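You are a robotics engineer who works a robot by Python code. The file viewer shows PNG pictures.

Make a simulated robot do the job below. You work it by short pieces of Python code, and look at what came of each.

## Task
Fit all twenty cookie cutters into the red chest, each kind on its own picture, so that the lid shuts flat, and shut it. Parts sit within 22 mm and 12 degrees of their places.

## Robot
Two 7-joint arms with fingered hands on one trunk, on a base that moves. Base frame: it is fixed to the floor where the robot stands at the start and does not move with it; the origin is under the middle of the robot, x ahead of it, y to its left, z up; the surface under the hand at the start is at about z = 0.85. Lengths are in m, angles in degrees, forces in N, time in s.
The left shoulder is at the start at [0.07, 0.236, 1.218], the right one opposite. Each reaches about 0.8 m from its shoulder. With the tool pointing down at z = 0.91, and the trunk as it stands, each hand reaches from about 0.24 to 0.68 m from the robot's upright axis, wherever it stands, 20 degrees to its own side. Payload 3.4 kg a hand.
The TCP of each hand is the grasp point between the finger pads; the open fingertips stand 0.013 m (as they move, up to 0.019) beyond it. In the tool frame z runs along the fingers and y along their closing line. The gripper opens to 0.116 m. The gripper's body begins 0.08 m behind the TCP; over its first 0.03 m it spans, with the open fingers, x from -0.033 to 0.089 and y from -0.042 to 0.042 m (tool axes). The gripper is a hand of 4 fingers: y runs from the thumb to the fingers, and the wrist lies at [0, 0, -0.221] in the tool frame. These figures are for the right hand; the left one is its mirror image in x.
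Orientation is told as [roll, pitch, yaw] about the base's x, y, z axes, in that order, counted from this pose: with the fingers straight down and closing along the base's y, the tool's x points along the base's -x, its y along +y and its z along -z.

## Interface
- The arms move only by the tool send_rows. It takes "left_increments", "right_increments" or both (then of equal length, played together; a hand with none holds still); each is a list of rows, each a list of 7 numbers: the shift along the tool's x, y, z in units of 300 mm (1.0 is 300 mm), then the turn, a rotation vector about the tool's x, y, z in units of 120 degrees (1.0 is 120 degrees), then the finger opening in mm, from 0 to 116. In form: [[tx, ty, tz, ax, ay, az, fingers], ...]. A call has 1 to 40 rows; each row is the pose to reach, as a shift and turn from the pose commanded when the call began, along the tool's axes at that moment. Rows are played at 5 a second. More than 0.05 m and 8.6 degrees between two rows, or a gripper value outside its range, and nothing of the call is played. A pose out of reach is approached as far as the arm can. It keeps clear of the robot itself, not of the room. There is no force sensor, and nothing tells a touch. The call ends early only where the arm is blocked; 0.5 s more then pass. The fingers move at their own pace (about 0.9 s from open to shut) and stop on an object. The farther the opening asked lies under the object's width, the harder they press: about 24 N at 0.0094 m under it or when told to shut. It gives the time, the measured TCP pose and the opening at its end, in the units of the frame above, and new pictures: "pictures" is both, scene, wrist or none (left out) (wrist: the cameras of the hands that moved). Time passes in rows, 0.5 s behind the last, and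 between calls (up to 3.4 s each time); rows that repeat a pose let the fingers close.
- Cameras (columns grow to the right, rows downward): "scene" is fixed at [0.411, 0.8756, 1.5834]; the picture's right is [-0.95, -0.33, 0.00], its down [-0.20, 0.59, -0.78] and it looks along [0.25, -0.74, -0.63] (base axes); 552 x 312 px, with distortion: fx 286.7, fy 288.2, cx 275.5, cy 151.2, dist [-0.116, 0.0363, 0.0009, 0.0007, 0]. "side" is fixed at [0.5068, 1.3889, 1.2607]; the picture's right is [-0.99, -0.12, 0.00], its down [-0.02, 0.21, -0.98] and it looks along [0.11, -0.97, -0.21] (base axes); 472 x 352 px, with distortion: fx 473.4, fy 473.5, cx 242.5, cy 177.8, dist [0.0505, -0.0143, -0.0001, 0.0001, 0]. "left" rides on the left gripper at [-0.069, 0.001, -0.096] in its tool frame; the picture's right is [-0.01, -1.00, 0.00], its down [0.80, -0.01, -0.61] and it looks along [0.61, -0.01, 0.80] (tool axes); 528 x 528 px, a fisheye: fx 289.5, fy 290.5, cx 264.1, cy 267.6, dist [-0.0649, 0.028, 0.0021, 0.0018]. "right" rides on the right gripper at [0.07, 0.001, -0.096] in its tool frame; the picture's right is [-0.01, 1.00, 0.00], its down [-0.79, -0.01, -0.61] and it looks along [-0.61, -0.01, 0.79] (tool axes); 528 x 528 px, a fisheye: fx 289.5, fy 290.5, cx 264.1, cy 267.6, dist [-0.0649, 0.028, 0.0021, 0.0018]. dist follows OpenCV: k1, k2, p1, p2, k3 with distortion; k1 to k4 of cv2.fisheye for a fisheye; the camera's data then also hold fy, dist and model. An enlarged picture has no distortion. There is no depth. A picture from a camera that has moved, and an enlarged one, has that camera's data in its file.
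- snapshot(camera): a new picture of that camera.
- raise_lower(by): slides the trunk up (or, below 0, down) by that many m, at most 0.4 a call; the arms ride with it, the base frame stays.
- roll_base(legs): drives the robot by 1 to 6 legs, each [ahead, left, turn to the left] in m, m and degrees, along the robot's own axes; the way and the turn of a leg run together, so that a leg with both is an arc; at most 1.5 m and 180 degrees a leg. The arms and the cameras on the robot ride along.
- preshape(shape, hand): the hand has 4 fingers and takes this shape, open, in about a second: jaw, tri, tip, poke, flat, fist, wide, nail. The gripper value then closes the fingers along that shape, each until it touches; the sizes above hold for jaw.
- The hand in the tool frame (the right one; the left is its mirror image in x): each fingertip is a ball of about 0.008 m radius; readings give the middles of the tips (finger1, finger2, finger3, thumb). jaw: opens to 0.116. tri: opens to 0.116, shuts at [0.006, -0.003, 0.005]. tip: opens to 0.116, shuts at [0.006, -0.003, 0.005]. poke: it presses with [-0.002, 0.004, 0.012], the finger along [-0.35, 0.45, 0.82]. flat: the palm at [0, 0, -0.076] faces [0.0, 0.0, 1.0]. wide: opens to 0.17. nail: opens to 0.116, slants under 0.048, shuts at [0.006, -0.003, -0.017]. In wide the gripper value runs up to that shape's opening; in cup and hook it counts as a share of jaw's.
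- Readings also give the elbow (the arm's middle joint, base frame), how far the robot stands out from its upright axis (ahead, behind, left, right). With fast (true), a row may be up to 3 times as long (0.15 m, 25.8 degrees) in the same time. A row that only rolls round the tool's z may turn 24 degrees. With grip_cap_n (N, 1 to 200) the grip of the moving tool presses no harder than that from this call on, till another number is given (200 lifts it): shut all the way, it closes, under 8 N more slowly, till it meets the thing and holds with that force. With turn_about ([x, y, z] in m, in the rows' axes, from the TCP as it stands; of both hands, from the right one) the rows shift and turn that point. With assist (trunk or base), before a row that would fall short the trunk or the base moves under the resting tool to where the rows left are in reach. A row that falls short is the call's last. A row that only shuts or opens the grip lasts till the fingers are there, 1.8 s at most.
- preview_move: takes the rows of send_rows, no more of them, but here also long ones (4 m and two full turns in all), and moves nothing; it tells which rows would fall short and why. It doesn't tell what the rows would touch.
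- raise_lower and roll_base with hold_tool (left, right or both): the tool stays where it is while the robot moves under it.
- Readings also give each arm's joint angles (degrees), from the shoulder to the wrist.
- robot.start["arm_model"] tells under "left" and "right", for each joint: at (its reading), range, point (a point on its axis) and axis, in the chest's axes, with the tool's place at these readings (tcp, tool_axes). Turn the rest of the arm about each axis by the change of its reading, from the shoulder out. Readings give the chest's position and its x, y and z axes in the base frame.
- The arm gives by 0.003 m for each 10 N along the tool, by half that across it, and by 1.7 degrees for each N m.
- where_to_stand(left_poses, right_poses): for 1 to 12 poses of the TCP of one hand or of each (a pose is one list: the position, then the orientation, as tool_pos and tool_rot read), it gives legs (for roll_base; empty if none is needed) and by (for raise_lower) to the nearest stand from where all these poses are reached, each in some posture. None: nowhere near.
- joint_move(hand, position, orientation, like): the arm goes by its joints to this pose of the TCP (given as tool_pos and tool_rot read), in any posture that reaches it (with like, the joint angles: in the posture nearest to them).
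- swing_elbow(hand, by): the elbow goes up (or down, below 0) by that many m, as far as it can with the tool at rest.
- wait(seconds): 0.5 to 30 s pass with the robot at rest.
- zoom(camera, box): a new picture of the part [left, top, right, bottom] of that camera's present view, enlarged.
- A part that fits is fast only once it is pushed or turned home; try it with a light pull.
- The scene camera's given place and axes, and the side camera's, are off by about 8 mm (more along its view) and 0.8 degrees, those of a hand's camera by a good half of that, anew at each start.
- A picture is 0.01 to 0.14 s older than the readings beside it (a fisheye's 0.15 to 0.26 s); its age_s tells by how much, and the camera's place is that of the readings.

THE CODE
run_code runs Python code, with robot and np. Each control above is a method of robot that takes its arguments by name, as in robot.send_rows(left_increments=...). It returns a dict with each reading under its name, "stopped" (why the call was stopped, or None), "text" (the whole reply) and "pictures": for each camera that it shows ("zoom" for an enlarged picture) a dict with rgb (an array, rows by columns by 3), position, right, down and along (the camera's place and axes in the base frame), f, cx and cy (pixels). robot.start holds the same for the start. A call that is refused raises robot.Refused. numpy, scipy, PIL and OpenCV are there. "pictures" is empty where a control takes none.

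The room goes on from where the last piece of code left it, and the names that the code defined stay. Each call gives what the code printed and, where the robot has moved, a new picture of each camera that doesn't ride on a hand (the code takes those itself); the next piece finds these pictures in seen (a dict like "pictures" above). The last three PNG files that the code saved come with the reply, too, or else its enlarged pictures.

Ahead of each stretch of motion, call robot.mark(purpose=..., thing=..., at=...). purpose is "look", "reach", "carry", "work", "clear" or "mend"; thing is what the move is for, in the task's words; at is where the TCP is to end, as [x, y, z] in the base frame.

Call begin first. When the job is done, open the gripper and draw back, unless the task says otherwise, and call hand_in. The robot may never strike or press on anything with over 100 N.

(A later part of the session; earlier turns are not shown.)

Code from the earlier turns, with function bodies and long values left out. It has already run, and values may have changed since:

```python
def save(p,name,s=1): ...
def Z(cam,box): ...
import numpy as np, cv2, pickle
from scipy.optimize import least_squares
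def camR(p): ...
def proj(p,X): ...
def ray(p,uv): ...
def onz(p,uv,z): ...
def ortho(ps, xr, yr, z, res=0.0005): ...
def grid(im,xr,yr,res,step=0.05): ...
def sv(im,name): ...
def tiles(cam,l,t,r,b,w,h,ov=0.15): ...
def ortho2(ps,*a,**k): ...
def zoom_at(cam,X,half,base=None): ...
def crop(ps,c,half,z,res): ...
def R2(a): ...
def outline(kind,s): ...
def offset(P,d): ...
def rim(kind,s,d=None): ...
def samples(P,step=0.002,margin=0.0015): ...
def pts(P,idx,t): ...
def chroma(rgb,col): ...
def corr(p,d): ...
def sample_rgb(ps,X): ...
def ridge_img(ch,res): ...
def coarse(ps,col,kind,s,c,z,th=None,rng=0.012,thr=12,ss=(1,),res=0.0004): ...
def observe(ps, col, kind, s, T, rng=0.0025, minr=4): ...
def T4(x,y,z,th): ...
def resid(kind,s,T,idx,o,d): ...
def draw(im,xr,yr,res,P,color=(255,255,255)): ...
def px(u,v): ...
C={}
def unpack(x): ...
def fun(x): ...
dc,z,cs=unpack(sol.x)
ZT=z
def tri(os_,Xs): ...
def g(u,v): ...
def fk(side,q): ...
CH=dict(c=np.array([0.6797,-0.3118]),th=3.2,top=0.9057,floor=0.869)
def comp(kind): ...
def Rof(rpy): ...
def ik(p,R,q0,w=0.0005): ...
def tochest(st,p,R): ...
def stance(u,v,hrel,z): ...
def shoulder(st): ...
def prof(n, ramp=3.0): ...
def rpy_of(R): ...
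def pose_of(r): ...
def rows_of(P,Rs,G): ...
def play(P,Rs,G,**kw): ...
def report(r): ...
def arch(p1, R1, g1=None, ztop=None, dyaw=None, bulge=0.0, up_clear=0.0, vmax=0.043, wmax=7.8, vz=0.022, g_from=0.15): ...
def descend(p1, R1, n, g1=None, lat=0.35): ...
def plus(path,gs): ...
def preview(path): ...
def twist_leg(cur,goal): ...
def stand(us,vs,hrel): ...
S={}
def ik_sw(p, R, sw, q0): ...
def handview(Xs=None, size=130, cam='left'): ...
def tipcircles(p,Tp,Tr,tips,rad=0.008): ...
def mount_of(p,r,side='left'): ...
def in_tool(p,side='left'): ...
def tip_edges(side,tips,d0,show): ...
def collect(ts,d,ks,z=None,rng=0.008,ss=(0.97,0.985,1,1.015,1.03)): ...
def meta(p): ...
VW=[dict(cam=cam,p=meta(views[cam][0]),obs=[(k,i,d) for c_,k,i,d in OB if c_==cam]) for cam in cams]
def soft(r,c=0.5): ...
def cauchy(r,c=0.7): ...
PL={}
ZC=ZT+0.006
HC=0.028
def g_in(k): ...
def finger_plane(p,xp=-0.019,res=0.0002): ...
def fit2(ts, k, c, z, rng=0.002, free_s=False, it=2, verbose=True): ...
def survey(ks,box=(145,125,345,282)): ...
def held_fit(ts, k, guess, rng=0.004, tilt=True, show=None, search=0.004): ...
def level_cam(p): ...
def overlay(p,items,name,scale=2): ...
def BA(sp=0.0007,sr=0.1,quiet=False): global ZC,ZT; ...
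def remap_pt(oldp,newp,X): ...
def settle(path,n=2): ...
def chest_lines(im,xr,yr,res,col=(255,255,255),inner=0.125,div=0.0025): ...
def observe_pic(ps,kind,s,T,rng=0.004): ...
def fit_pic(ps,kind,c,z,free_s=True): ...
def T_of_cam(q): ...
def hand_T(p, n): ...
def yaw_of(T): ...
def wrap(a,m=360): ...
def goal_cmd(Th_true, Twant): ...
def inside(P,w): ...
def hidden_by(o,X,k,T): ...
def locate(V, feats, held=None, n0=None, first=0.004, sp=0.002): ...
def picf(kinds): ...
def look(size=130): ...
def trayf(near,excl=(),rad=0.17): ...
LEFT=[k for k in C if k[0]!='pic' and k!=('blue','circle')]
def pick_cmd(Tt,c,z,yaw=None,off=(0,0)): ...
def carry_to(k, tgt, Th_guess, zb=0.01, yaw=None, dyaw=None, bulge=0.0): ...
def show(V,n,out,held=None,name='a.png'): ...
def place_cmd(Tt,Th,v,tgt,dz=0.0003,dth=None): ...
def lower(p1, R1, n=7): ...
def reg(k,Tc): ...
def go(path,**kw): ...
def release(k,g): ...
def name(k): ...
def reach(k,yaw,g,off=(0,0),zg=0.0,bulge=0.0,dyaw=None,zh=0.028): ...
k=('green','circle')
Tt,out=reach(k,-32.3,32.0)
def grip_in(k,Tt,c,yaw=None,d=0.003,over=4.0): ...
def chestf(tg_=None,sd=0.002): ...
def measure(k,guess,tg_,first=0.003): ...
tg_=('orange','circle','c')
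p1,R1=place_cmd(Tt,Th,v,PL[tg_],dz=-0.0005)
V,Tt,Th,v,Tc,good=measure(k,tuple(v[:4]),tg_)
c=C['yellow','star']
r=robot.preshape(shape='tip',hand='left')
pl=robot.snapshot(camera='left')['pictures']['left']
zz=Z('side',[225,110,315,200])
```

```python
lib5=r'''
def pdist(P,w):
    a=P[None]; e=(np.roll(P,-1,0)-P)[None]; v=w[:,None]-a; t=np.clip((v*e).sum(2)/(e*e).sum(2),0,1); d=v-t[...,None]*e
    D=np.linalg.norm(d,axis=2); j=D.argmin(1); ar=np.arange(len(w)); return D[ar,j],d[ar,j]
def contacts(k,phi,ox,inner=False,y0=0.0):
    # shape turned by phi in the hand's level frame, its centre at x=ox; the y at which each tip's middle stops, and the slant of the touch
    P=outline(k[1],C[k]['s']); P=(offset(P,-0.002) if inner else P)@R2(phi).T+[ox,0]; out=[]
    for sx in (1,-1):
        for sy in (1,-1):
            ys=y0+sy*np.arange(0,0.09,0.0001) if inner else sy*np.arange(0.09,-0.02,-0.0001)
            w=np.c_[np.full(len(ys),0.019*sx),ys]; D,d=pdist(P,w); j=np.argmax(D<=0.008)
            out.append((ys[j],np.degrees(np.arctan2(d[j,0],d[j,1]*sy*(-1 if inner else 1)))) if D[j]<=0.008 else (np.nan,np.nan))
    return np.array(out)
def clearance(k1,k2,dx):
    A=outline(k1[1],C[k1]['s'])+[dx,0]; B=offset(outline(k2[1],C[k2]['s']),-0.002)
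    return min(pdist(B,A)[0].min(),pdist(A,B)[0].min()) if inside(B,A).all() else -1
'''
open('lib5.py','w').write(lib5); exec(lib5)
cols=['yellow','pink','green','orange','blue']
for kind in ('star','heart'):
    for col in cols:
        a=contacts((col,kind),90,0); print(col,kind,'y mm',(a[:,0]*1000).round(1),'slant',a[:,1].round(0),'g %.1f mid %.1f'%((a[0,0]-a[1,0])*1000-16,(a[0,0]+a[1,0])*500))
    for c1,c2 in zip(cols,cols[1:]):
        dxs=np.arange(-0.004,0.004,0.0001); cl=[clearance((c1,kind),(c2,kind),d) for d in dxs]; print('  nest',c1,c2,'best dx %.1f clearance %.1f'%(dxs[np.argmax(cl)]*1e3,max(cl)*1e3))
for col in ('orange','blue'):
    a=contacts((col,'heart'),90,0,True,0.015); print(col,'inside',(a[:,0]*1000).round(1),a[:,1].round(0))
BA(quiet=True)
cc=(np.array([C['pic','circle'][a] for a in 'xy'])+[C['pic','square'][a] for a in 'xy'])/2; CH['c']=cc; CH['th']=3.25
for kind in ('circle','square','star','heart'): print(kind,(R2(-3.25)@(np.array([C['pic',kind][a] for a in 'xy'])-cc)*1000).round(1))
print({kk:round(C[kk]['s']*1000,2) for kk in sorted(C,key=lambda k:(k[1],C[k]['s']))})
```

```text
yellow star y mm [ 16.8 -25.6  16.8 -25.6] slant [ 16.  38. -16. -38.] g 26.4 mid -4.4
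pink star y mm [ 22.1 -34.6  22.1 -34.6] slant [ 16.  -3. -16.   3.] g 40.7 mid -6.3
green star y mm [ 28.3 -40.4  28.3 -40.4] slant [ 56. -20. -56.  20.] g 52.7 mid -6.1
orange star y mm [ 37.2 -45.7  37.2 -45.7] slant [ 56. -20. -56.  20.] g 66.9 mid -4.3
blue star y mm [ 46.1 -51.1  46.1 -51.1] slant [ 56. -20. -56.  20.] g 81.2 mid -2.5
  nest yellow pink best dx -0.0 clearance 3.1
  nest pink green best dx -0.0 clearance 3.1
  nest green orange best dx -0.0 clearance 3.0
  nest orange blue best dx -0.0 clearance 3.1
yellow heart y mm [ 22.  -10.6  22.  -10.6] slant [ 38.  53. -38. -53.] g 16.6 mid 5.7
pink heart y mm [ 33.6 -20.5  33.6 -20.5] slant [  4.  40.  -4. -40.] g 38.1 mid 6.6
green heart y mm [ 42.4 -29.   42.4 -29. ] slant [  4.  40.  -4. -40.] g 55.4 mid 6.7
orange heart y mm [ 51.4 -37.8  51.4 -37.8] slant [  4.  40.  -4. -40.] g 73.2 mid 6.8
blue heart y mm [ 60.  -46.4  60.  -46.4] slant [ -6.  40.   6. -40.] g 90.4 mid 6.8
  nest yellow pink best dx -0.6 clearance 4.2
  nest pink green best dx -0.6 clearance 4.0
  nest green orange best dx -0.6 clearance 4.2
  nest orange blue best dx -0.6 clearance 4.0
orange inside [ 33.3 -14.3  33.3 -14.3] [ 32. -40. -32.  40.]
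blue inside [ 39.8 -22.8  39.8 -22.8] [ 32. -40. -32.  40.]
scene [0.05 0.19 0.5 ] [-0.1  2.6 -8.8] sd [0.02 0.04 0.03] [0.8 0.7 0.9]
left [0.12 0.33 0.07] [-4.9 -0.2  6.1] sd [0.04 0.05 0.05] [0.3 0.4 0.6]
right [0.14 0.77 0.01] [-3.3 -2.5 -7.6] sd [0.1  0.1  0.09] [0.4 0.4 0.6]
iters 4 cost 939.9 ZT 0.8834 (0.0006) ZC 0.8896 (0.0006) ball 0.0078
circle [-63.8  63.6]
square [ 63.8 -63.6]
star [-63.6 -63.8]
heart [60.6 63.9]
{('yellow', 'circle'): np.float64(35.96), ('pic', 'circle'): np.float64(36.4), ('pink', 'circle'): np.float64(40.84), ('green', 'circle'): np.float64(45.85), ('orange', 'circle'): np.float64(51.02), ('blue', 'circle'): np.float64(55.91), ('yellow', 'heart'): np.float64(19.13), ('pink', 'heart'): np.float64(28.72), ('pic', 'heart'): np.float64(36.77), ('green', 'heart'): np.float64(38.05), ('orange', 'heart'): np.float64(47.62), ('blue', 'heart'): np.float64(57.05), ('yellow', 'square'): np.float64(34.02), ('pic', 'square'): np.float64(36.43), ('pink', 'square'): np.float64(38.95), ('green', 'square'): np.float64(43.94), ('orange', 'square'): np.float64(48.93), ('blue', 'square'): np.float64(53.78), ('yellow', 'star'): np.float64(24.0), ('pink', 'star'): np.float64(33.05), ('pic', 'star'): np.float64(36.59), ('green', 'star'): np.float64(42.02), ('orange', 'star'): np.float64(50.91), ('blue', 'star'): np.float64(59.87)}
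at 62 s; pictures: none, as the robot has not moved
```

```python
def spec(k,c,yaw_near):
    a=contacts(k,90,0); g_=(a[0,0]-a[1,0])*1000-16; mid=(a[0,0]+a[1,0])/2
    opts=[(c['th']+m*72*(k[1]=='star'),sg) for m in range(5) for sg in (1,-1)]
    ax,sg=min(opts,key=lambda o: abs(wrap(o[0]-90*o[1]-yaw_near)))
    yaw=yaw_near+wrap(ax-90*sg-yaw_near)
    return dict(g=g_,yaw=yaw,off=mid*np.array([np.cos(np.radians(ax)),np.sin(np.radians(ax))]),phi=90*sg,mid=mid*sg)
k=('yellow','star'); sp=spec(k,C[k],20); print(sp)
S['p']=S['p']+np.array([0.0005,0.0012,-0.0005])
def reach(k,yaw,g,off=(0,0),zg=0.0,bulge=0.0,dyaw=None,zh=0.024):
    c=C[k]; robot.mark(purpose='reach',thing=name(k),at=[c['x']+off[0],c['y']+off[1],ZT+zg])
    P,Rs,G=arch([c['x']+off[0],c['y']+off[1],ZT+zh],Rof([0,0,yaw]),g1=g,ztop=max(0.934,S['p'][2]),up_clear=max(0,0.922-S['p'][2]),bulge=bulge,dyaw=dyaw)
    # the opening changes in steps of 4 mm or more, well ahead of the arrival
    g0=S['g']; m=int(min(abs(g-g0)//5,max(1,len(P)*0.35))); j0=next(j for j,p in enumerate(P) if p[2]>0.925)
    if m==0: g=g0
    G=[g0+(g-g0)*np.clip((j-j0)/max(m,1),0,1) for j in range(len(P))]
    go((P,Rs,G)); V=look()
    Tt,n,out,ob=locate(V,[f if f[0]!=k else (k,c,ZT,0.001) for f in trayf((c['x'],c['y']))])
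    VW.append(dict(cam='left',p=meta(V[0]),obs=[o for o in ob if len(o[1])>15],n=n)); show(V,n,out); print(S['r']['left_fingertips']); return Tt,out
Tt,out=reach(k,sp['yaw'],sp['g']+12,sp['off'],bulge=-0.03)
zz=Z('side',[200,190,290,290]); save(zz,'b.png',2)
```

```text
{'g': np.float64(26.499999999996056), 'yaw': np.float64(20.4190714899637), 'off': array([-0.00155253,  0.00417039]), 'phi': -90, 'mid': np.float64(0.0044500000000001275)}
t 67.3 stopped=None pos [0.6005 0.4656 0.906 ] rot [0.2, 0.0, 20.6] gap 38.1 | err mm [-0.1 -0.8 -1.4] deg [0.19 0.07 0.18] | q [  56  106 -107   44  -44   66 -111] elbow z 1.235 chest z 1.216
t 67.8 stopped=None pos [0.6009 0.4656 0.906 ] rot [0.2, 0.1, 20.6] gap 38.1 | err mm [ 0.3 -0.8 -1.4] deg [0.15 0.16 0.18] | q [  56  106 -107   44  -44   66 -111] elbow z 1.235 chest z 1.216
 hand true - commanded mm [-0.8 -1.3 -0.9] yaw 0.20
   ('pink', 'square') shift mm [-0.   0.1] deg -0.1 good 50 of 51 seen, 144 all
   ('yellow', 'star') shift mm [-0.1  0. ] deg 0.1 good 50 of 50 seen, 50 all
   ('green', 'square') shift mm [ 0.1 -0.1] deg 0.1 good 83 of 85 seen, 164 all
[[-0.0185, 0.0275, 0.0047], [0.0184, 0.0285, 0.0047], [0.0188, -0.0272, 0.0052], [-0.0184, -0.0275, 0.0051]]
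at 68 s; pictures: scene, side, a.png, b.png
```

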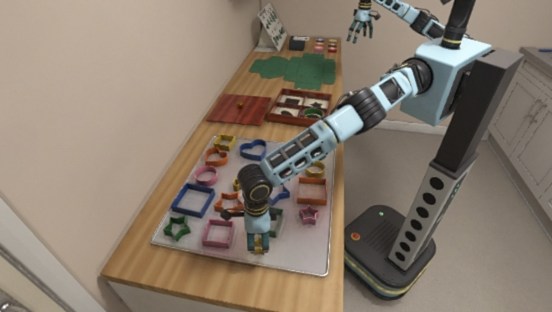

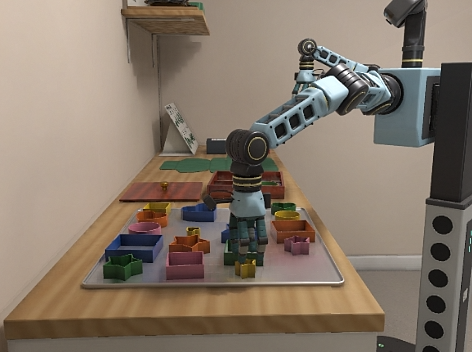

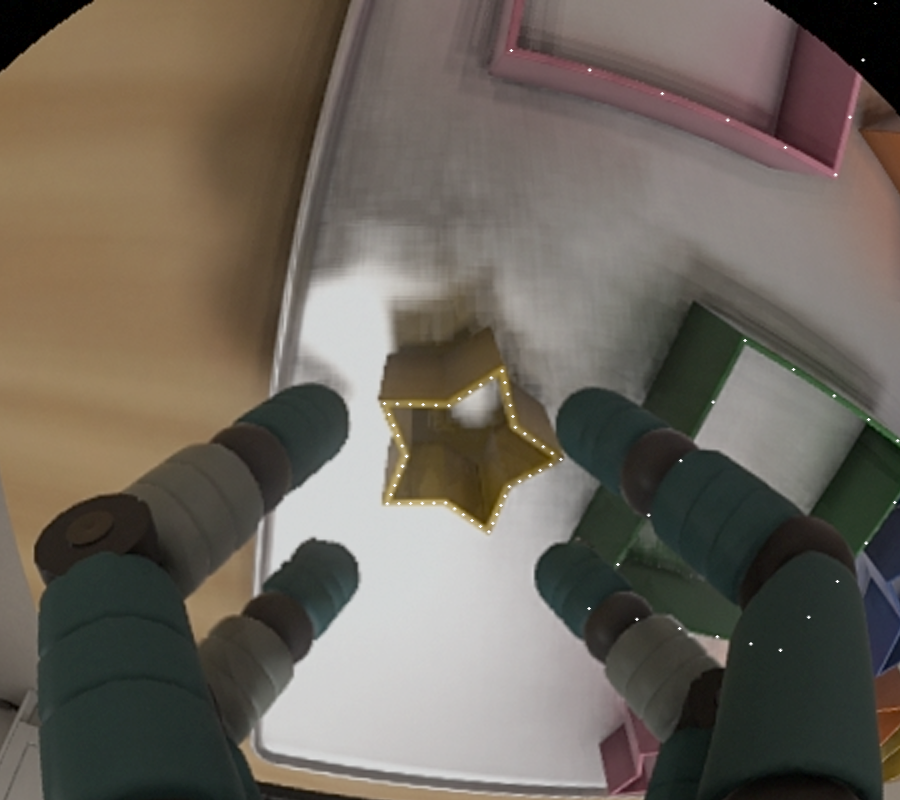

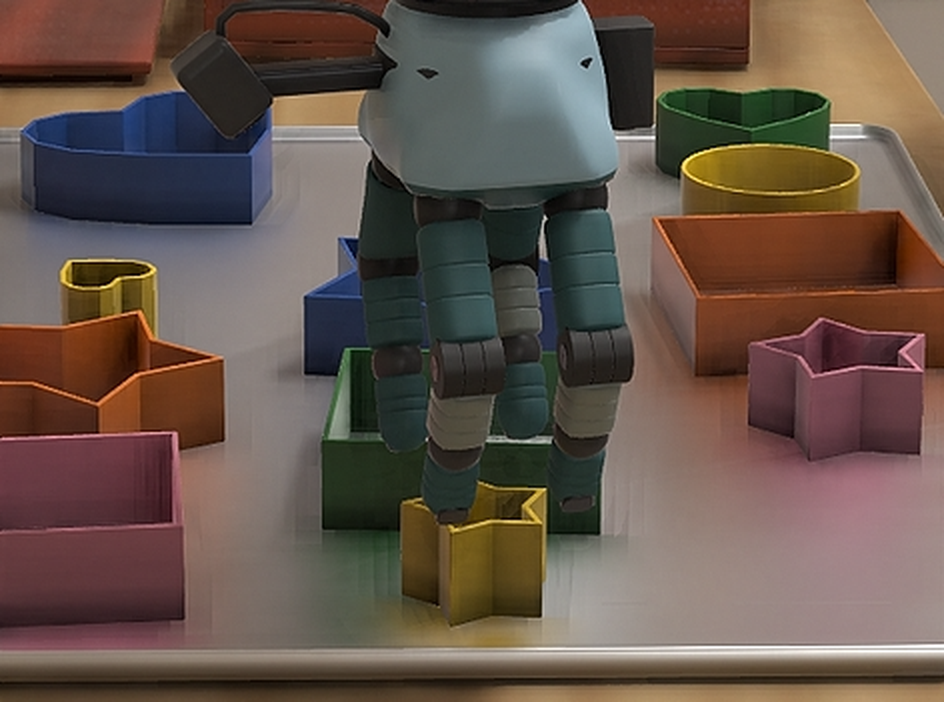

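```python
def tip_xy(p,yaw,g,extra=0.0):
    return np.array([[sx*0.019,sy*(g/2000+0.008+extra)] for sx in(1,-1) for sy in(1,-1)])@R2(yaw).T+np.asarray(p)[:2]
def tray_clear(k,p,yaw,g):
    w=np.vstack([tip_xy(p,yaw,g),tip_xy(p,yaw,g,0.005)]); o=[(round(pdist(outline(j[1],C[j]['s'])@R2(C[j]['th']).T+[C[j]['x'],C[j]['y']],w)[0].min()*1000-8,1),j) for j in LEFT if j!=k]
    return min(o) if o else (99,None)
def grip_out(k,Tt,c,yaw_near,d=0.007,over=6.0):
    sp=spec(k,c,yaw_near); p1,R1=pick_cmd(Tt,c,ZT+0.005-d,sp['yaw'],sp['off'])
    cl=tray_clear(k,p1,sp['yaw'],S['g']); print('room to neighbours',cl); assert cl[0]>1.5
    r=play(*plus(descend(p1,R1,4),[sp['g']-over])); print('expected',round(sp['g'],1),r['left_fingertips'])
    assert abs(r['left_finger_gap']*1000-sp['g'])<4
    LEFT.remove(k); return np.array([0,-sp['mid'],d-0.005,sp['phi']])
def carry(k,tgt,hg,yaw,zb,dyaw=None,bulge=0.0):
    # zb: height of the cutter's top over its seat at the hover; the last stretch is straight down
    xy=np.array([tgt['x'],tgt['y']])-R2(yaw)@hg[:2]; z=ZC+zb-hg[2]; zt=max(z+0.014,CH['top']+HC+0.016-hg[2])
    robot.mark(purpose='carry',thing=name(k),at=[float(xy[0]),float(xy[1]),float(ZC-hg[2])])
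    P,Rs,G=arch(np.r_[xy,zt-0.004],Rof([0,0,yaw]),ztop=zt,up_clear=0.034,dyaw=dyaw,bulge=bulge)
    for s_ in (0.45,0.9,1.0): P.append(np.r_[xy,zt-0.004+(z-zt+0.004)*s_]); Rs.append(Rs[-1]); G.append(G[-1])
    return go((P,Rs,G))
def place_yaw(k,hg,th,near):
    sym={'star':72,'square':90,'heart':360}[k[1]]; return near+wrap(th-hg[3]-near,sym)
hg=grip_out(k,Tt,out[k],20)
ps=C['pic','star']; NEST={'star':dict(zip('xy',np.array([ps['x'],ps['y']])+R2(3.25)@[-0.003,0]),th=3.25)}
carry(k,NEST['star'],hg,place_yaw(k,hg,3.25,20),0.036,bulge=0.04)
V,Tt,Th,v,Tc,good=measure(k,tuple(hg),None)
```

```text
room to neighbours (np.float64(10.6), ('green', 'square'))
t 70.3 stopped=None pos [0.6011 0.467  0.8808] rot [0.2, 0.1, 20.6] gap 24.9 | err mm [-0.2 -0.7 -1.5] deg [0.15 0.16 0.32] | q [  58  102 -116   40  -37   63 -114] elbow z 1.219 chest z 1.216
expected 26.5 [[-0.019, 0.02, 0.0036], [0.0192, 0.0193, 0.0039], [0.0192, -0.0188, 0.0041], [-0.0192, -0.0192, 0.0039]]
t 77.6 stopped=None pos [ 0.6155 -0.3819  0.9241] rot [-0.1, 0.2, 21.1] gap 23.3 | err mm [0.6 0.2 0.5] deg [-0.17  0.15 -0.15] | q [  65   14  -62   69 -121   99    9] elbow z 1.114 chest z 1.217
t 78.1 stopped=None pos [ 0.6154 -0.3821  0.9242] rot [-0.1, 0.2, 21.1] gap 23.1 | err mm [0.5 0.  0.6] deg [-0.17  0.15 -0.15] | q [  65   14  -62   69 -121   99    9] elbow z 1.114 chest z 1.217
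held ('yellow', 'star') xyz mm [-0.5 -2.5  3. ] yaw -93.1 tilt 0.5 0.7 good 0.98
 hand true - commanded mm [ 0.6  0.4 -0.6] yaw -0.10
   ('pic', 'circle') shift mm [ 0.2 -0.3] deg 0.0 good 57 of 59 seen, 96 all
   ('pic', 'star') shift mm [ 0. -0.] deg 0.0 good 59 of 59 seen, 100 all
   ('pic', 'heart') shift mm [-0.1 -0.1] deg 0.0 good 22 of 22 seen, 90 all
   ('pic', 'square') shift mm [-0.1  0.2] deg -0.0 good 76 of 76 seen, 140 all
   ('blue', 'circle', 'c') shift mm [0.  0.3] deg -0.0 good 96 of 96 seen, 96 all
   ('orange', 'circle', 'c') shift mm [0.1 0.3] deg -0.0 good 87 of 96 seen, 96 all
   ('green', 'circle', 'c') shift mm [0.  0.2] deg 0.0 good 96 of 96 seen, 96 all
held rim in base [ 0.6159 -0.3842  0.9259] yaw -71.9 above seat mm 36.4
at 78 s; pictures: scene, side, a.png
```

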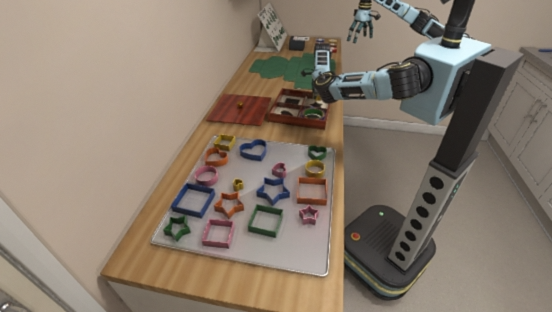

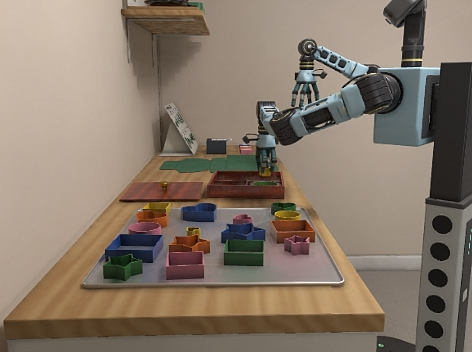

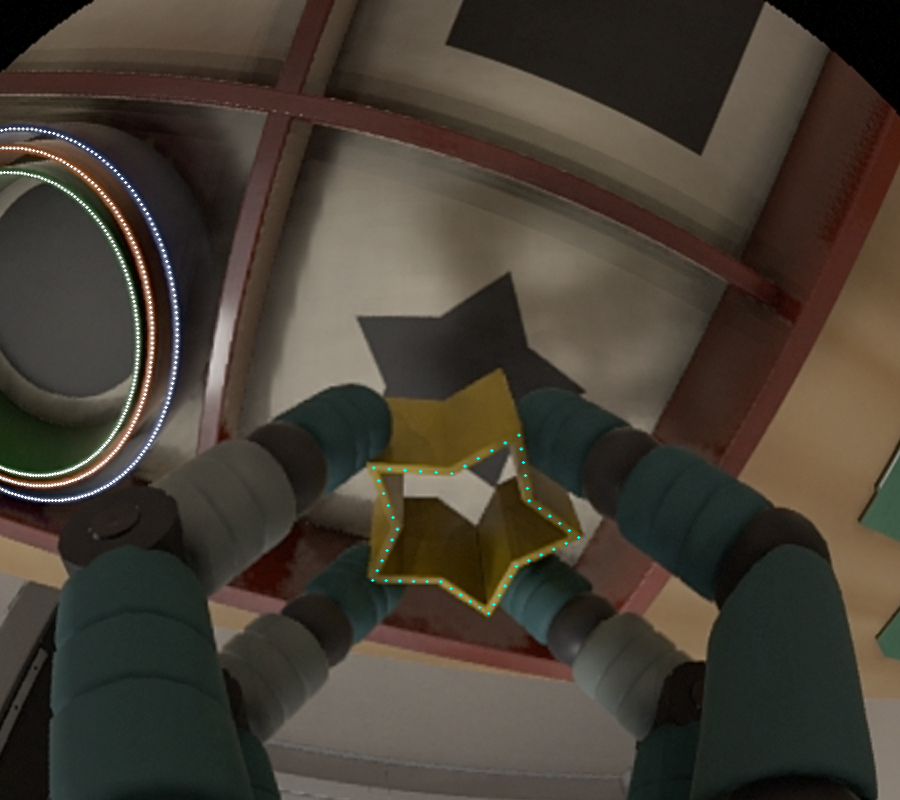

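```python
NEST['star']=dict(zip('xy',np.array([ps['x'],ps['y']])+R2(3.25)@[-0.0023,0]),th=3.25)
def setdown(k,Tt,Th,v,Tc,tgt,tg_,dz=-0.0005,n=7):
    sym={'star':72,'square':90,'heart':360,'circle':0}[k[1]]
    dth=None if sym==0 else wrap(tgt['th']-yaw_of(Tc),sym)
    p1,R1=place_cmd(Tt,Th,v,tgt,dz=dz,dth=dth)
    go(lower(p1,R1,n))
    o=measure(k,tuple(v[:4]),tg_); T_=o[4]
    print('off target mm',((T_[:2,3]-[tgt['x'],tgt['y']])*1000).round(1),'deg',0 if sym==0 else round(wrap(yaw_of(T_)-tgt['th'],sym),1)); return o
V,Tt,Th,v,Tc,good=setdown(k,Tt,Th,v,Tc,NEST['star'],None,n=6)
```

```text
move mm [  1.4  -2.1 -36.8] turn 3.19
t 79.8 stopped=None pos [ 0.6165 -0.3837  0.8883] rot [-0.3, -0.2, 24.4] gap 23.7 | err mm [0.2 0.5 1.6] deg [-0.19 -0.31 -0.04] | q [  62   14  -64   66 -123   94   12] elbow z 1.099 chest z 1.217
t 80.3 stopped=None pos [ 0.6166 -0.3836  0.8883] rot [-0.3, -0.2, 24.4] gap 23.7 | err mm [0.3 0.6 1.6] deg [-0.19 -0.31 -0.04] | q [  62   14  -64   66 -123   94   12] elbow z 1.099 chest z 1.217
held ('yellow', 'star') xyz mm [-0.4 -2.6  3.3] yaw -92.8 tilt 0.4 0.1 good 1.00
 hand true - commanded mm [-0.   0.3  0.5] yaw 0.00
   ('pic', 'circle') shift mm [ 0.3 -0.4] deg 0.0 good 51 of 53 seen, 96 all
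   ('pic', 'star') shift mm [0. 0.] deg -0.0 good 29 of 30 seen, 100 all
   ('pic', 'heart') shift mm [0. 0.] deg 0.0 good 0 of 0 seen, 90 all
   ('pic', 'square') shift mm [-0.1  0.1] deg -0.0 good 59 of 59 seen, 140 all
   ('blue', 'circle', 'c') shift mm [-0.2  0.2] deg 0.0 good 54 of 54 seen, 96 all
   ('orange', 'circle', 'c') shift mm [-0.1  0.2] deg 0.0 good 56 of 56 seen, 96 all
   ('green', 'circle', 'c') shift mm [-0.1  0.2] deg -0.0 good 63 of 63 seen, 96 all
held rim in base [ 0.617  -0.3864  0.8905] yaw -68.4 above seat mm 1.0
off target mm [-0.2 -0.2] deg 0.4
at 80 s; pictures: scene, side, a.png
```

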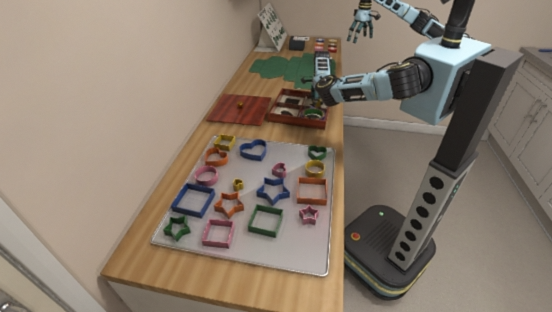

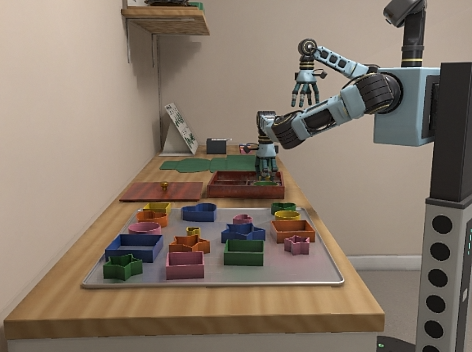

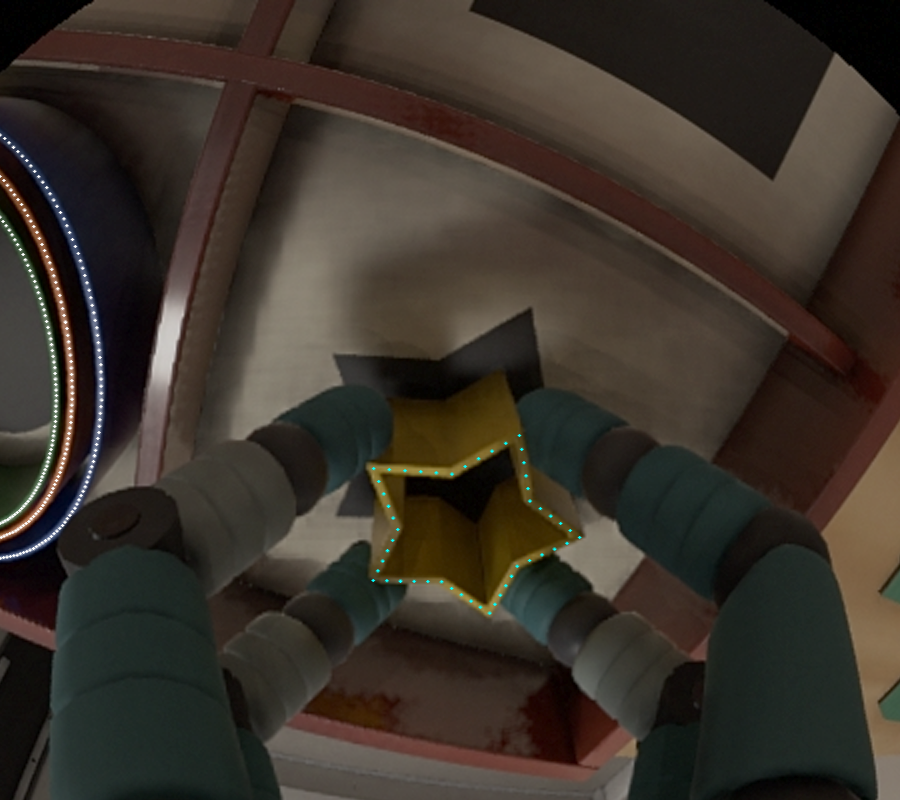

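```python
reg(k,Tc)
k2=('pink','star'); sp=spec(k2,C[k2],20); print(sp)
release(k,sp['g']+12); k=k2
Tt,out=reach(k,sp['yaw'],sp['g']+12,sp['off'],bulge=-0.07)
```

```text
{'g': np.float64(40.89999999999647), 'yaw': np.float64(15.455859915274914), 'off': array([-0.0016656 ,  0.00602398]), 'phi': -90, 'mid': np.float64(0.006250000000000179)}
t 81.5 stopped=None pos [ 0.6165 -0.3835  0.8882] rot [-0.3, -0.1, 24.4] gap 52.8 | err mm [0.2 0.7 1.5] deg [-0.23 -0.22 -0.04] | q [  62   14  -64   66 -123   94   12] elbow z 1.099 chest z 1.217
t 87.4 stopped=None pos [0.4924 0.3143 0.9073] rot [0.1, 0.2, 15.7] gap 52.8 | err mm [ 0.6 -0.8 -0.1] deg [0.04 0.22 0.24] | q [  48  139 -101  111  -68   44  -83] elbow z 1.341 chest z 1.218
t 87.9 stopped=None pos [0.4924 0.3144 0.9073] rot [0.1, 0.2, 15.7] gap 52.8 | err mm [ 0.6 -0.7 -0.1] deg [0.04 0.22 0.24] | q [  48  139 -101  111  -68   44  -83] elbow z 1.341 chest z 1.218
 hand true - commanded mm [ 0.1 -2.3 -0.4] yaw 0.30
   ('green', 'square') shift mm [-0.   0.1] deg 0.1 good 66 of 66 seen, 164 all
   ('blue', 'star') shift mm [ 0.  -0.1] deg -0.0 good 72 of 73 seen, 170 all
   ('pink', 'star') shift mm [-0.  -0.1] deg -0.0 good 76 of 78 seen, 80 all
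   ('orange', 'square') shift mm [-0.  0.] deg -0.0 good 108 of 112 seen, 184 all
[[-0.0184, 0.0345, 0.004], [0.0192, 0.0347, 0.005], [0.0189, -0.0339, 0.005], [-0.0178, -0.0339, 0.004]]
at 88 s; pictures: scene, side, a.png
```

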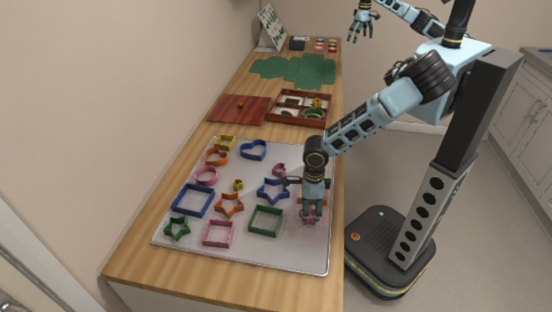

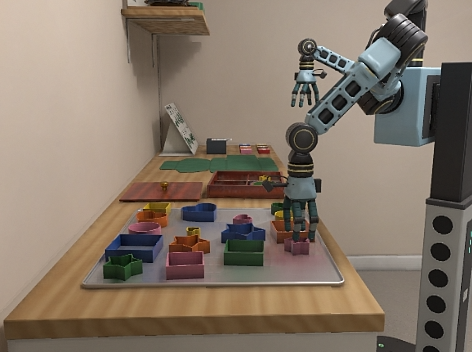

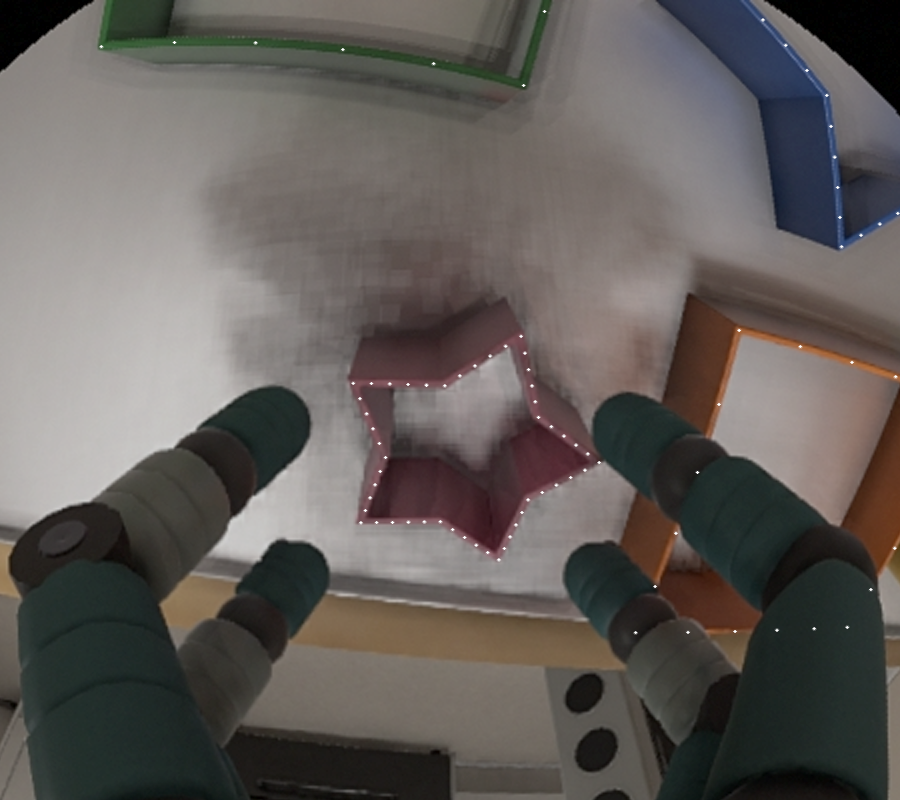

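```python
hg=grip_out(k,Tt,out[k],20,over=5)
tg_=('yellow','star','c')
carry(k,PL[tg_],hg,place_yaw(k,hg,3.25,20),0.036,bulge=0.07)
V,Tt,Th,v,Tc,good=measure(k,tuple(hg),tg_); print(PL[tg_],NEST['star'])
```

```text
room to neighbours (np.float64(17.7), ('orange', 'square'))
t 90.5 stopped=None pos [0.4914 0.3173 0.8803] rot [0.0, 0.0, 15.2] gap 38.3 | err mm [-0.3  0.  -1.5] deg [0.   0.   0.04] | q [  50  136 -105  109  -70   41  -83] elbow z 1.323 chest z 1.219
expected 40.9 [[-0.0192, 0.0269, 0.0042], [0.0187, 0.0262, 0.0034], [0.0192, -0.0261, 0.0049], [-0.0189, -0.0259, 0.0039]]
t 97.0 stopped=None pos [ 0.6165 -0.3805  0.9236] rot [-0.1, 0.1, 21.3] gap 38.2 | err mm [1.8 0.1 0. ] deg [-0.13  0.06  0.05] | q [  64   14  -61   70 -122  100    9] elbow z 1.112 chest z 1.218
t 97.5 stopped=None pos [ 0.6165 -0.3804  0.9234] rot [0.0, 0.1, 21.3] gap 38.2 | err mm [ 1.8  0.2 -0.2] deg [-0.04  0.09  0.05] | q [  64   14  -61   70 -122  100    9] elbow z 1.112 chest z 1.218
held ('pink', 'star') xyz mm [-0.1 -6.1  2. ] yaw -88.8 tilt 0.3 0.1 good 1.00
 hand true - commanded mm [1.  0.5 0.4] yaw 0.08
   ('pic', 'circle') shift mm [ 0.2 -0.1] deg -0.0 good 58 of 60 seen, 96 all
   ('pic', 'heart') shift mm [-0.1 -0.1] deg 0.0 good 23 of 23 seen, 90 all
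   ('pic', 'square') shift mm [-0.2  0.2] deg -0.1 good 77 of 77 seen, 140 all
   ('blue', 'circle', 'c') shift mm [ 0.1 -0. ] deg 0.0 good 96 of 96 seen, 96 all
   ('orange', 'circle', 'c') shift mm [ 0.1 -0.1] deg -0.0 good 88 of 96 seen, 96 all
   ('green', 'circle', 'c') shift mm [ 0.1 -0. ] deg 0.0 good 96 of 96 seen, 96 all
   ('yellow', 'star', 'c') shift mm [-1.2  0.9] deg -2.9 good 8 of 15 seen, 50 all
held rim in base [ 0.6179 -0.3857  0.926 ] yaw -67.5 above seat mm 36.5
{'x': np.float64(0.6158186484366395), 'y': np.float64(-0.38552462172988733), 'th': np.float64(-71.27511136421936), 'new': False} {'x': np.float64(0.6172449032365634), 'y': np.float64(-0.3862464392068157), 'th': 3.25}
at 97 s; pictures: scene, side, a.png
```

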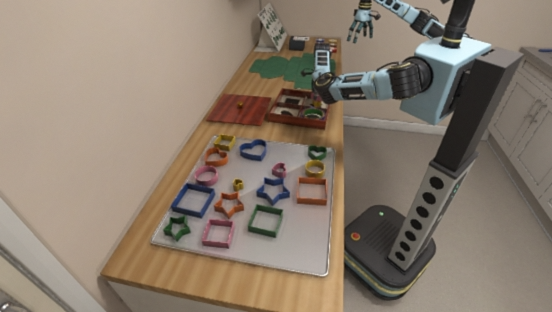

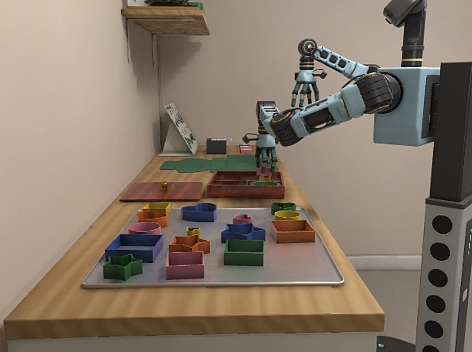

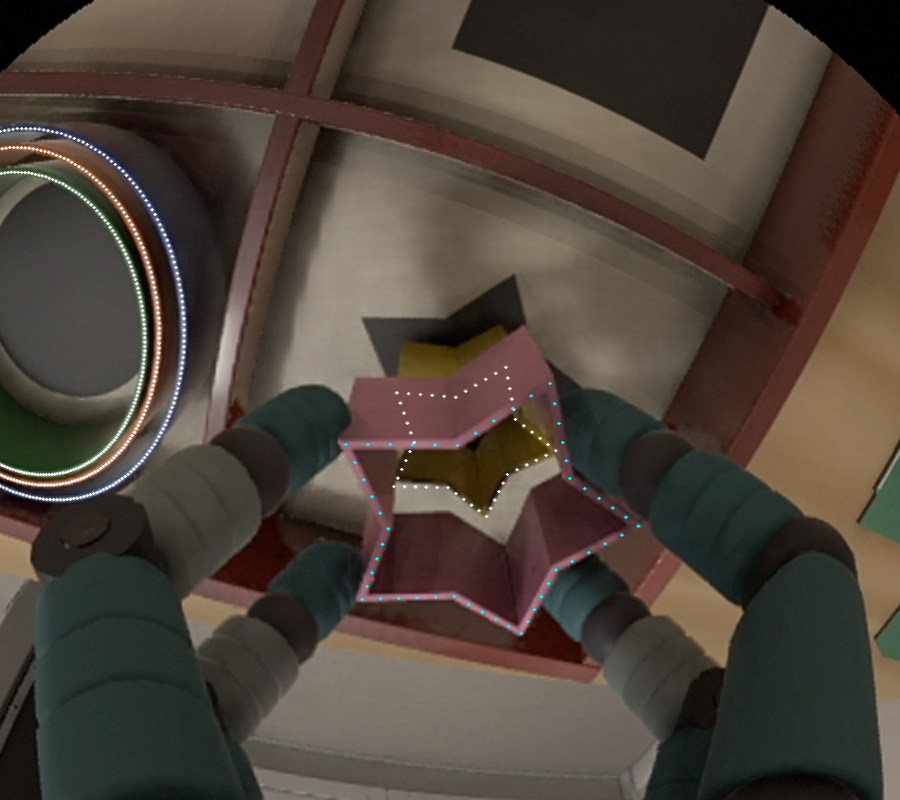

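```python
def detail(n,items,box,name='a.png',gam=0.6):
    z_=Z('left',box); im=cv2.resize(np.ascontiguousarray(z_['rgb']),None,fx=2,fy=2,interpolation=cv2.INTER_CUBIC); im=(255*(im/255.)**gam).astype(np.uint8)
    q=corr(z_,dc['left']+n)
    for kk,c,col in items:
        for d in (0,-0.002):
            P=offset(outline(kk[1],C[kk[:2]]['s']),d)@R2(c['th']).T+[c['x'],c['y']]; uv=(proj(q,np.c_[P,np.full(len(P),ZC)])+0.5)*2-0.5
            cv2.polylines(im,[np.round(uv*16).astype(np.int32)],True,col,1,cv2.LINE_AA,4)
    sv(im,name); return z_
n=VW[-1]['n']
z_=detail(n,[(tg_,PL[tg_],(255,255,255)),(tg_,dict(x=0.617,y=-0.3864,th=-68.4),(0,255,255))],[235,150,345,275])
print(z_['rgb'][300:340:4,200])
ts=[corr(Z('scene',[285,88,340,119]),dc['scene'])]; print(fit2(ts,tg_,PL[tg_],ZC)); save(ts[0],'b.png',2)
```

```text
[[ 75  40  39]
 [ 75  41  40]
 [ 78  41  42]
 [ 78  39  42]
 [123  72  82]
 [119  70  82]
 [118  71  81]
 [119  71  81]
 [ 82  50  48]
 [ 38  27   7]]
{'x': np.float64(0.6159662281620683), 'y': np.float64(-0.38572730573869884), 'th': np.float64(-72.87651530737813), 's': np.float64(0.02399610702804629), 'good': 0.1}
at 97 s; pictures: a.png, b.png
```

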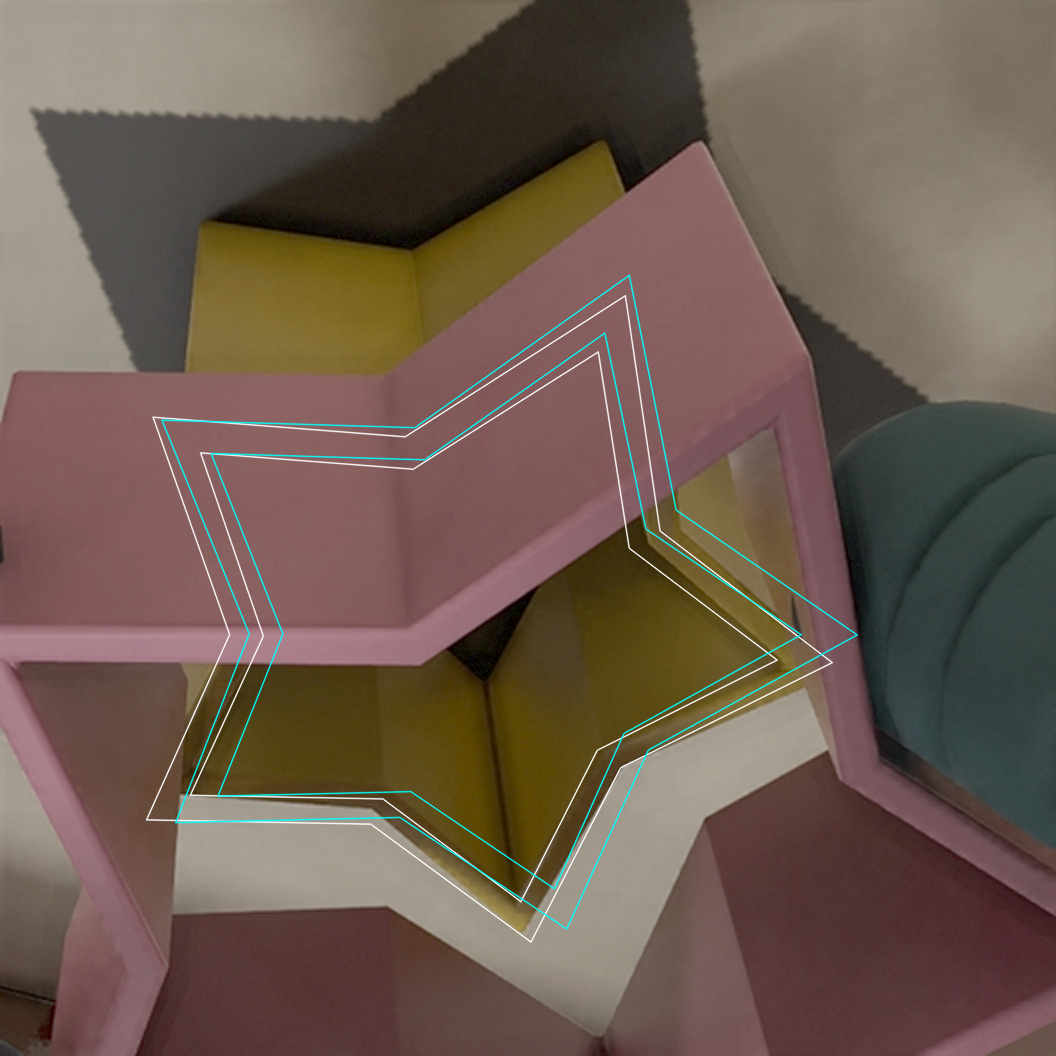

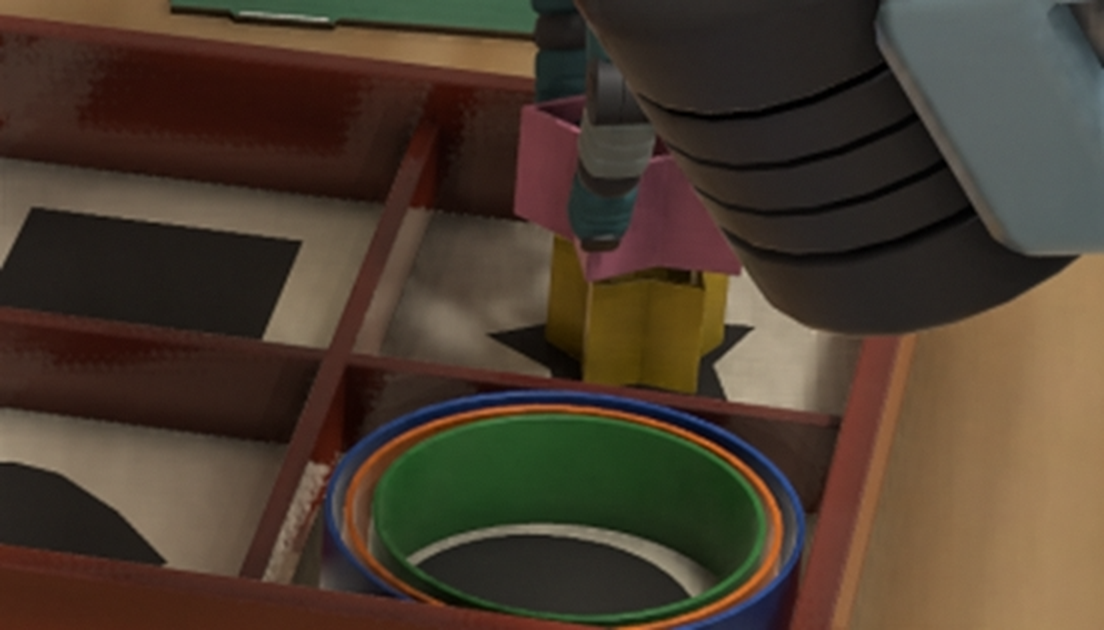

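```python
q=corr(z_,dc['left']+n); f2=lambda u,v:(np.array([u,v])+0.5)/2-0.5
W=np.array([onz(q,f2(*a),zz_)[:2] for a,zz_ in (((373,809),ZC+0.0005),((522,934),ZC+0.0005),((622,767),ZC+0.0005),((202,222),ZC-HC),((412,249),ZC-HC),((603,141),ZC-HC))])
P0=outline('star',C['yellow','star']['s']); c0=PL[tg_]; idx=[np.argmin(np.linalg.norm(P0@R2(c0['th']).T+[c0['x'],c0['y']]-w,axis=1)) for w in W]
s=least_squares(lambda x:(P0[idx]@R2(x[2]).T+x[:2]-W).ravel()*1000,[c0['x'],c0['y'],c0['th']]); print(idx,s.x,s.fun.round(1))
PL[tg_].update(x=s.x[0],y=s.x[1],th=s.x[2],new=False)
for vw in VW[-1:]: vw['obs']=[o for o in vw['obs'] if o[0]!=tg_]
for vw in VW[-2:]: pass
def gap_between(kin,cin,kout,cout):
    A=outline(kin[1],C[kin[:2]]['s'])@R2(cin['th']).T+[cin['x'],cin['y']]; B=offset(outline(kout[1],C[kout[:2]]['s']),-0.002)@R2(cout['th']).T+[cout['x'],cout['y']]
    da=pdist(B,A)[0]*np.where(inside(B,A),1,-1); db=pdist(A,B)[0]*np.where(inside(A,B),-1,1); return 1000*min(da.min(),db.min())
for th in (3.25,2,1,0,-1,-2):
    for w in (0,0.5,1):
        t=dict(x=NEST['star']['x']*(1-w)+s.x[0]*w,y=NEST['star']['y']*(1-w)+s.x[1]*w,th=th); print(th,w,round(gap_between(tg_,PL[tg_],k,t),2),end=' | ')
    print()
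```

```text
[np.int64(7), np.int64(8), np.int64(9), np.int64(4), np.int64(3), np.int64(2)] [  0.6172082   -0.38585385 -74.97153507] [-0.   0.2 -0.2 -0.1  0.2 -0.1 -0.1  0.4 -0.2 -0.1  0.3 -0.2]
3.25 0 0.65 | 3.25 0.5 0.85 | 3.25 1 1.05 | 
2 0 1.05 | 2 0.5 1.25 | 2 1 1.45 | 
1 0 1.38 | 1 0.5 1.58 | 1 1 1.77 | 
0 0 1.71 | 0 0.5 1.91 | 0 1 2.1 | 
-1 0 2.05 | -1 0.5 2.24 | -1 1 2.44 | 
-2 0 2.39 | -2 0.5 2.58 | -2 1 2.78 |
at 97 s; pictures: none, as the robot has not moved
```

```python
tgt=dict(x=PL[tg_]['x'],y=PL[tg_]['y'],th=-0.7)
V,Tt,Th,v,Tc,good=setdown(k,Tt,Th,v,Tc,tgt,None,dz=0.0003)
```

```text
move mm [ -0.1   0.  -36.2] turn -5.24
t 99.4 stopped=None pos [ 0.6162 -0.3819  0.8881] rot [0.1, 0.2, 16.3] gap 38.3 | err mm [ 1.5 -1.3  0.7] deg [0.04 0.22 0.29] | q [  62   14  -63   67 -122   95    3] elbow z 1.099 chest z 1.218
t 99.9 stopped=None pos [ 0.6162 -0.3818  0.8881] rot [0.1, 0.2, 16.3] gap 38.3 | err mm [ 1.5 -1.2  0.7] deg [0.04 0.22 0.29] | q [  62   14  -63   67 -122   95    3] elbow z 1.099 chest z 1.218
held ('pink', 'star') xyz mm [-0.1 -5.8  2.7] yaw -89.2 tilt 0.1 -0.2 good 1.00
 hand true - commanded mm [ 0.7 -0.3  0.1] yaw 0.22
   ('pic', 'circle') shift mm [ 0.3 -0.4] deg -0.0 good 50 of 51 seen, 96 all
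   ('pic', 'heart') shift mm [-0. -0.] deg 0.0 good 4 of 4 seen, 90 all
   ('pic', 'square') shift mm [-0.2  0.2] deg -0.0 good 58 of 58 seen, 140 all
   ('blue', 'circle', 'c') shift mm [-0.   0.2] deg -0.0 good 50 of 50 seen, 96 all
   ('orange', 'circle', 'c') shift mm [-0.   0.2] deg 0.0 good 52 of 58 seen, 96 all
   ('green', 'circle', 'c') shift mm [0.  0.2] deg 0.0 good 72 of 72 seen, 96 all
   ('yellow', 'star', 'c') shift mm [-0.3 -0. ] deg 0.0 good 18 of 18 seen, 50 all
held rim in base [ 0.6169 -0.3865  0.8903] yaw -72.9 above seat mm 0.7
off target mm [-0.3 -0.6] deg -0.2
at 100 s; pictures: scene, side, a.png
```

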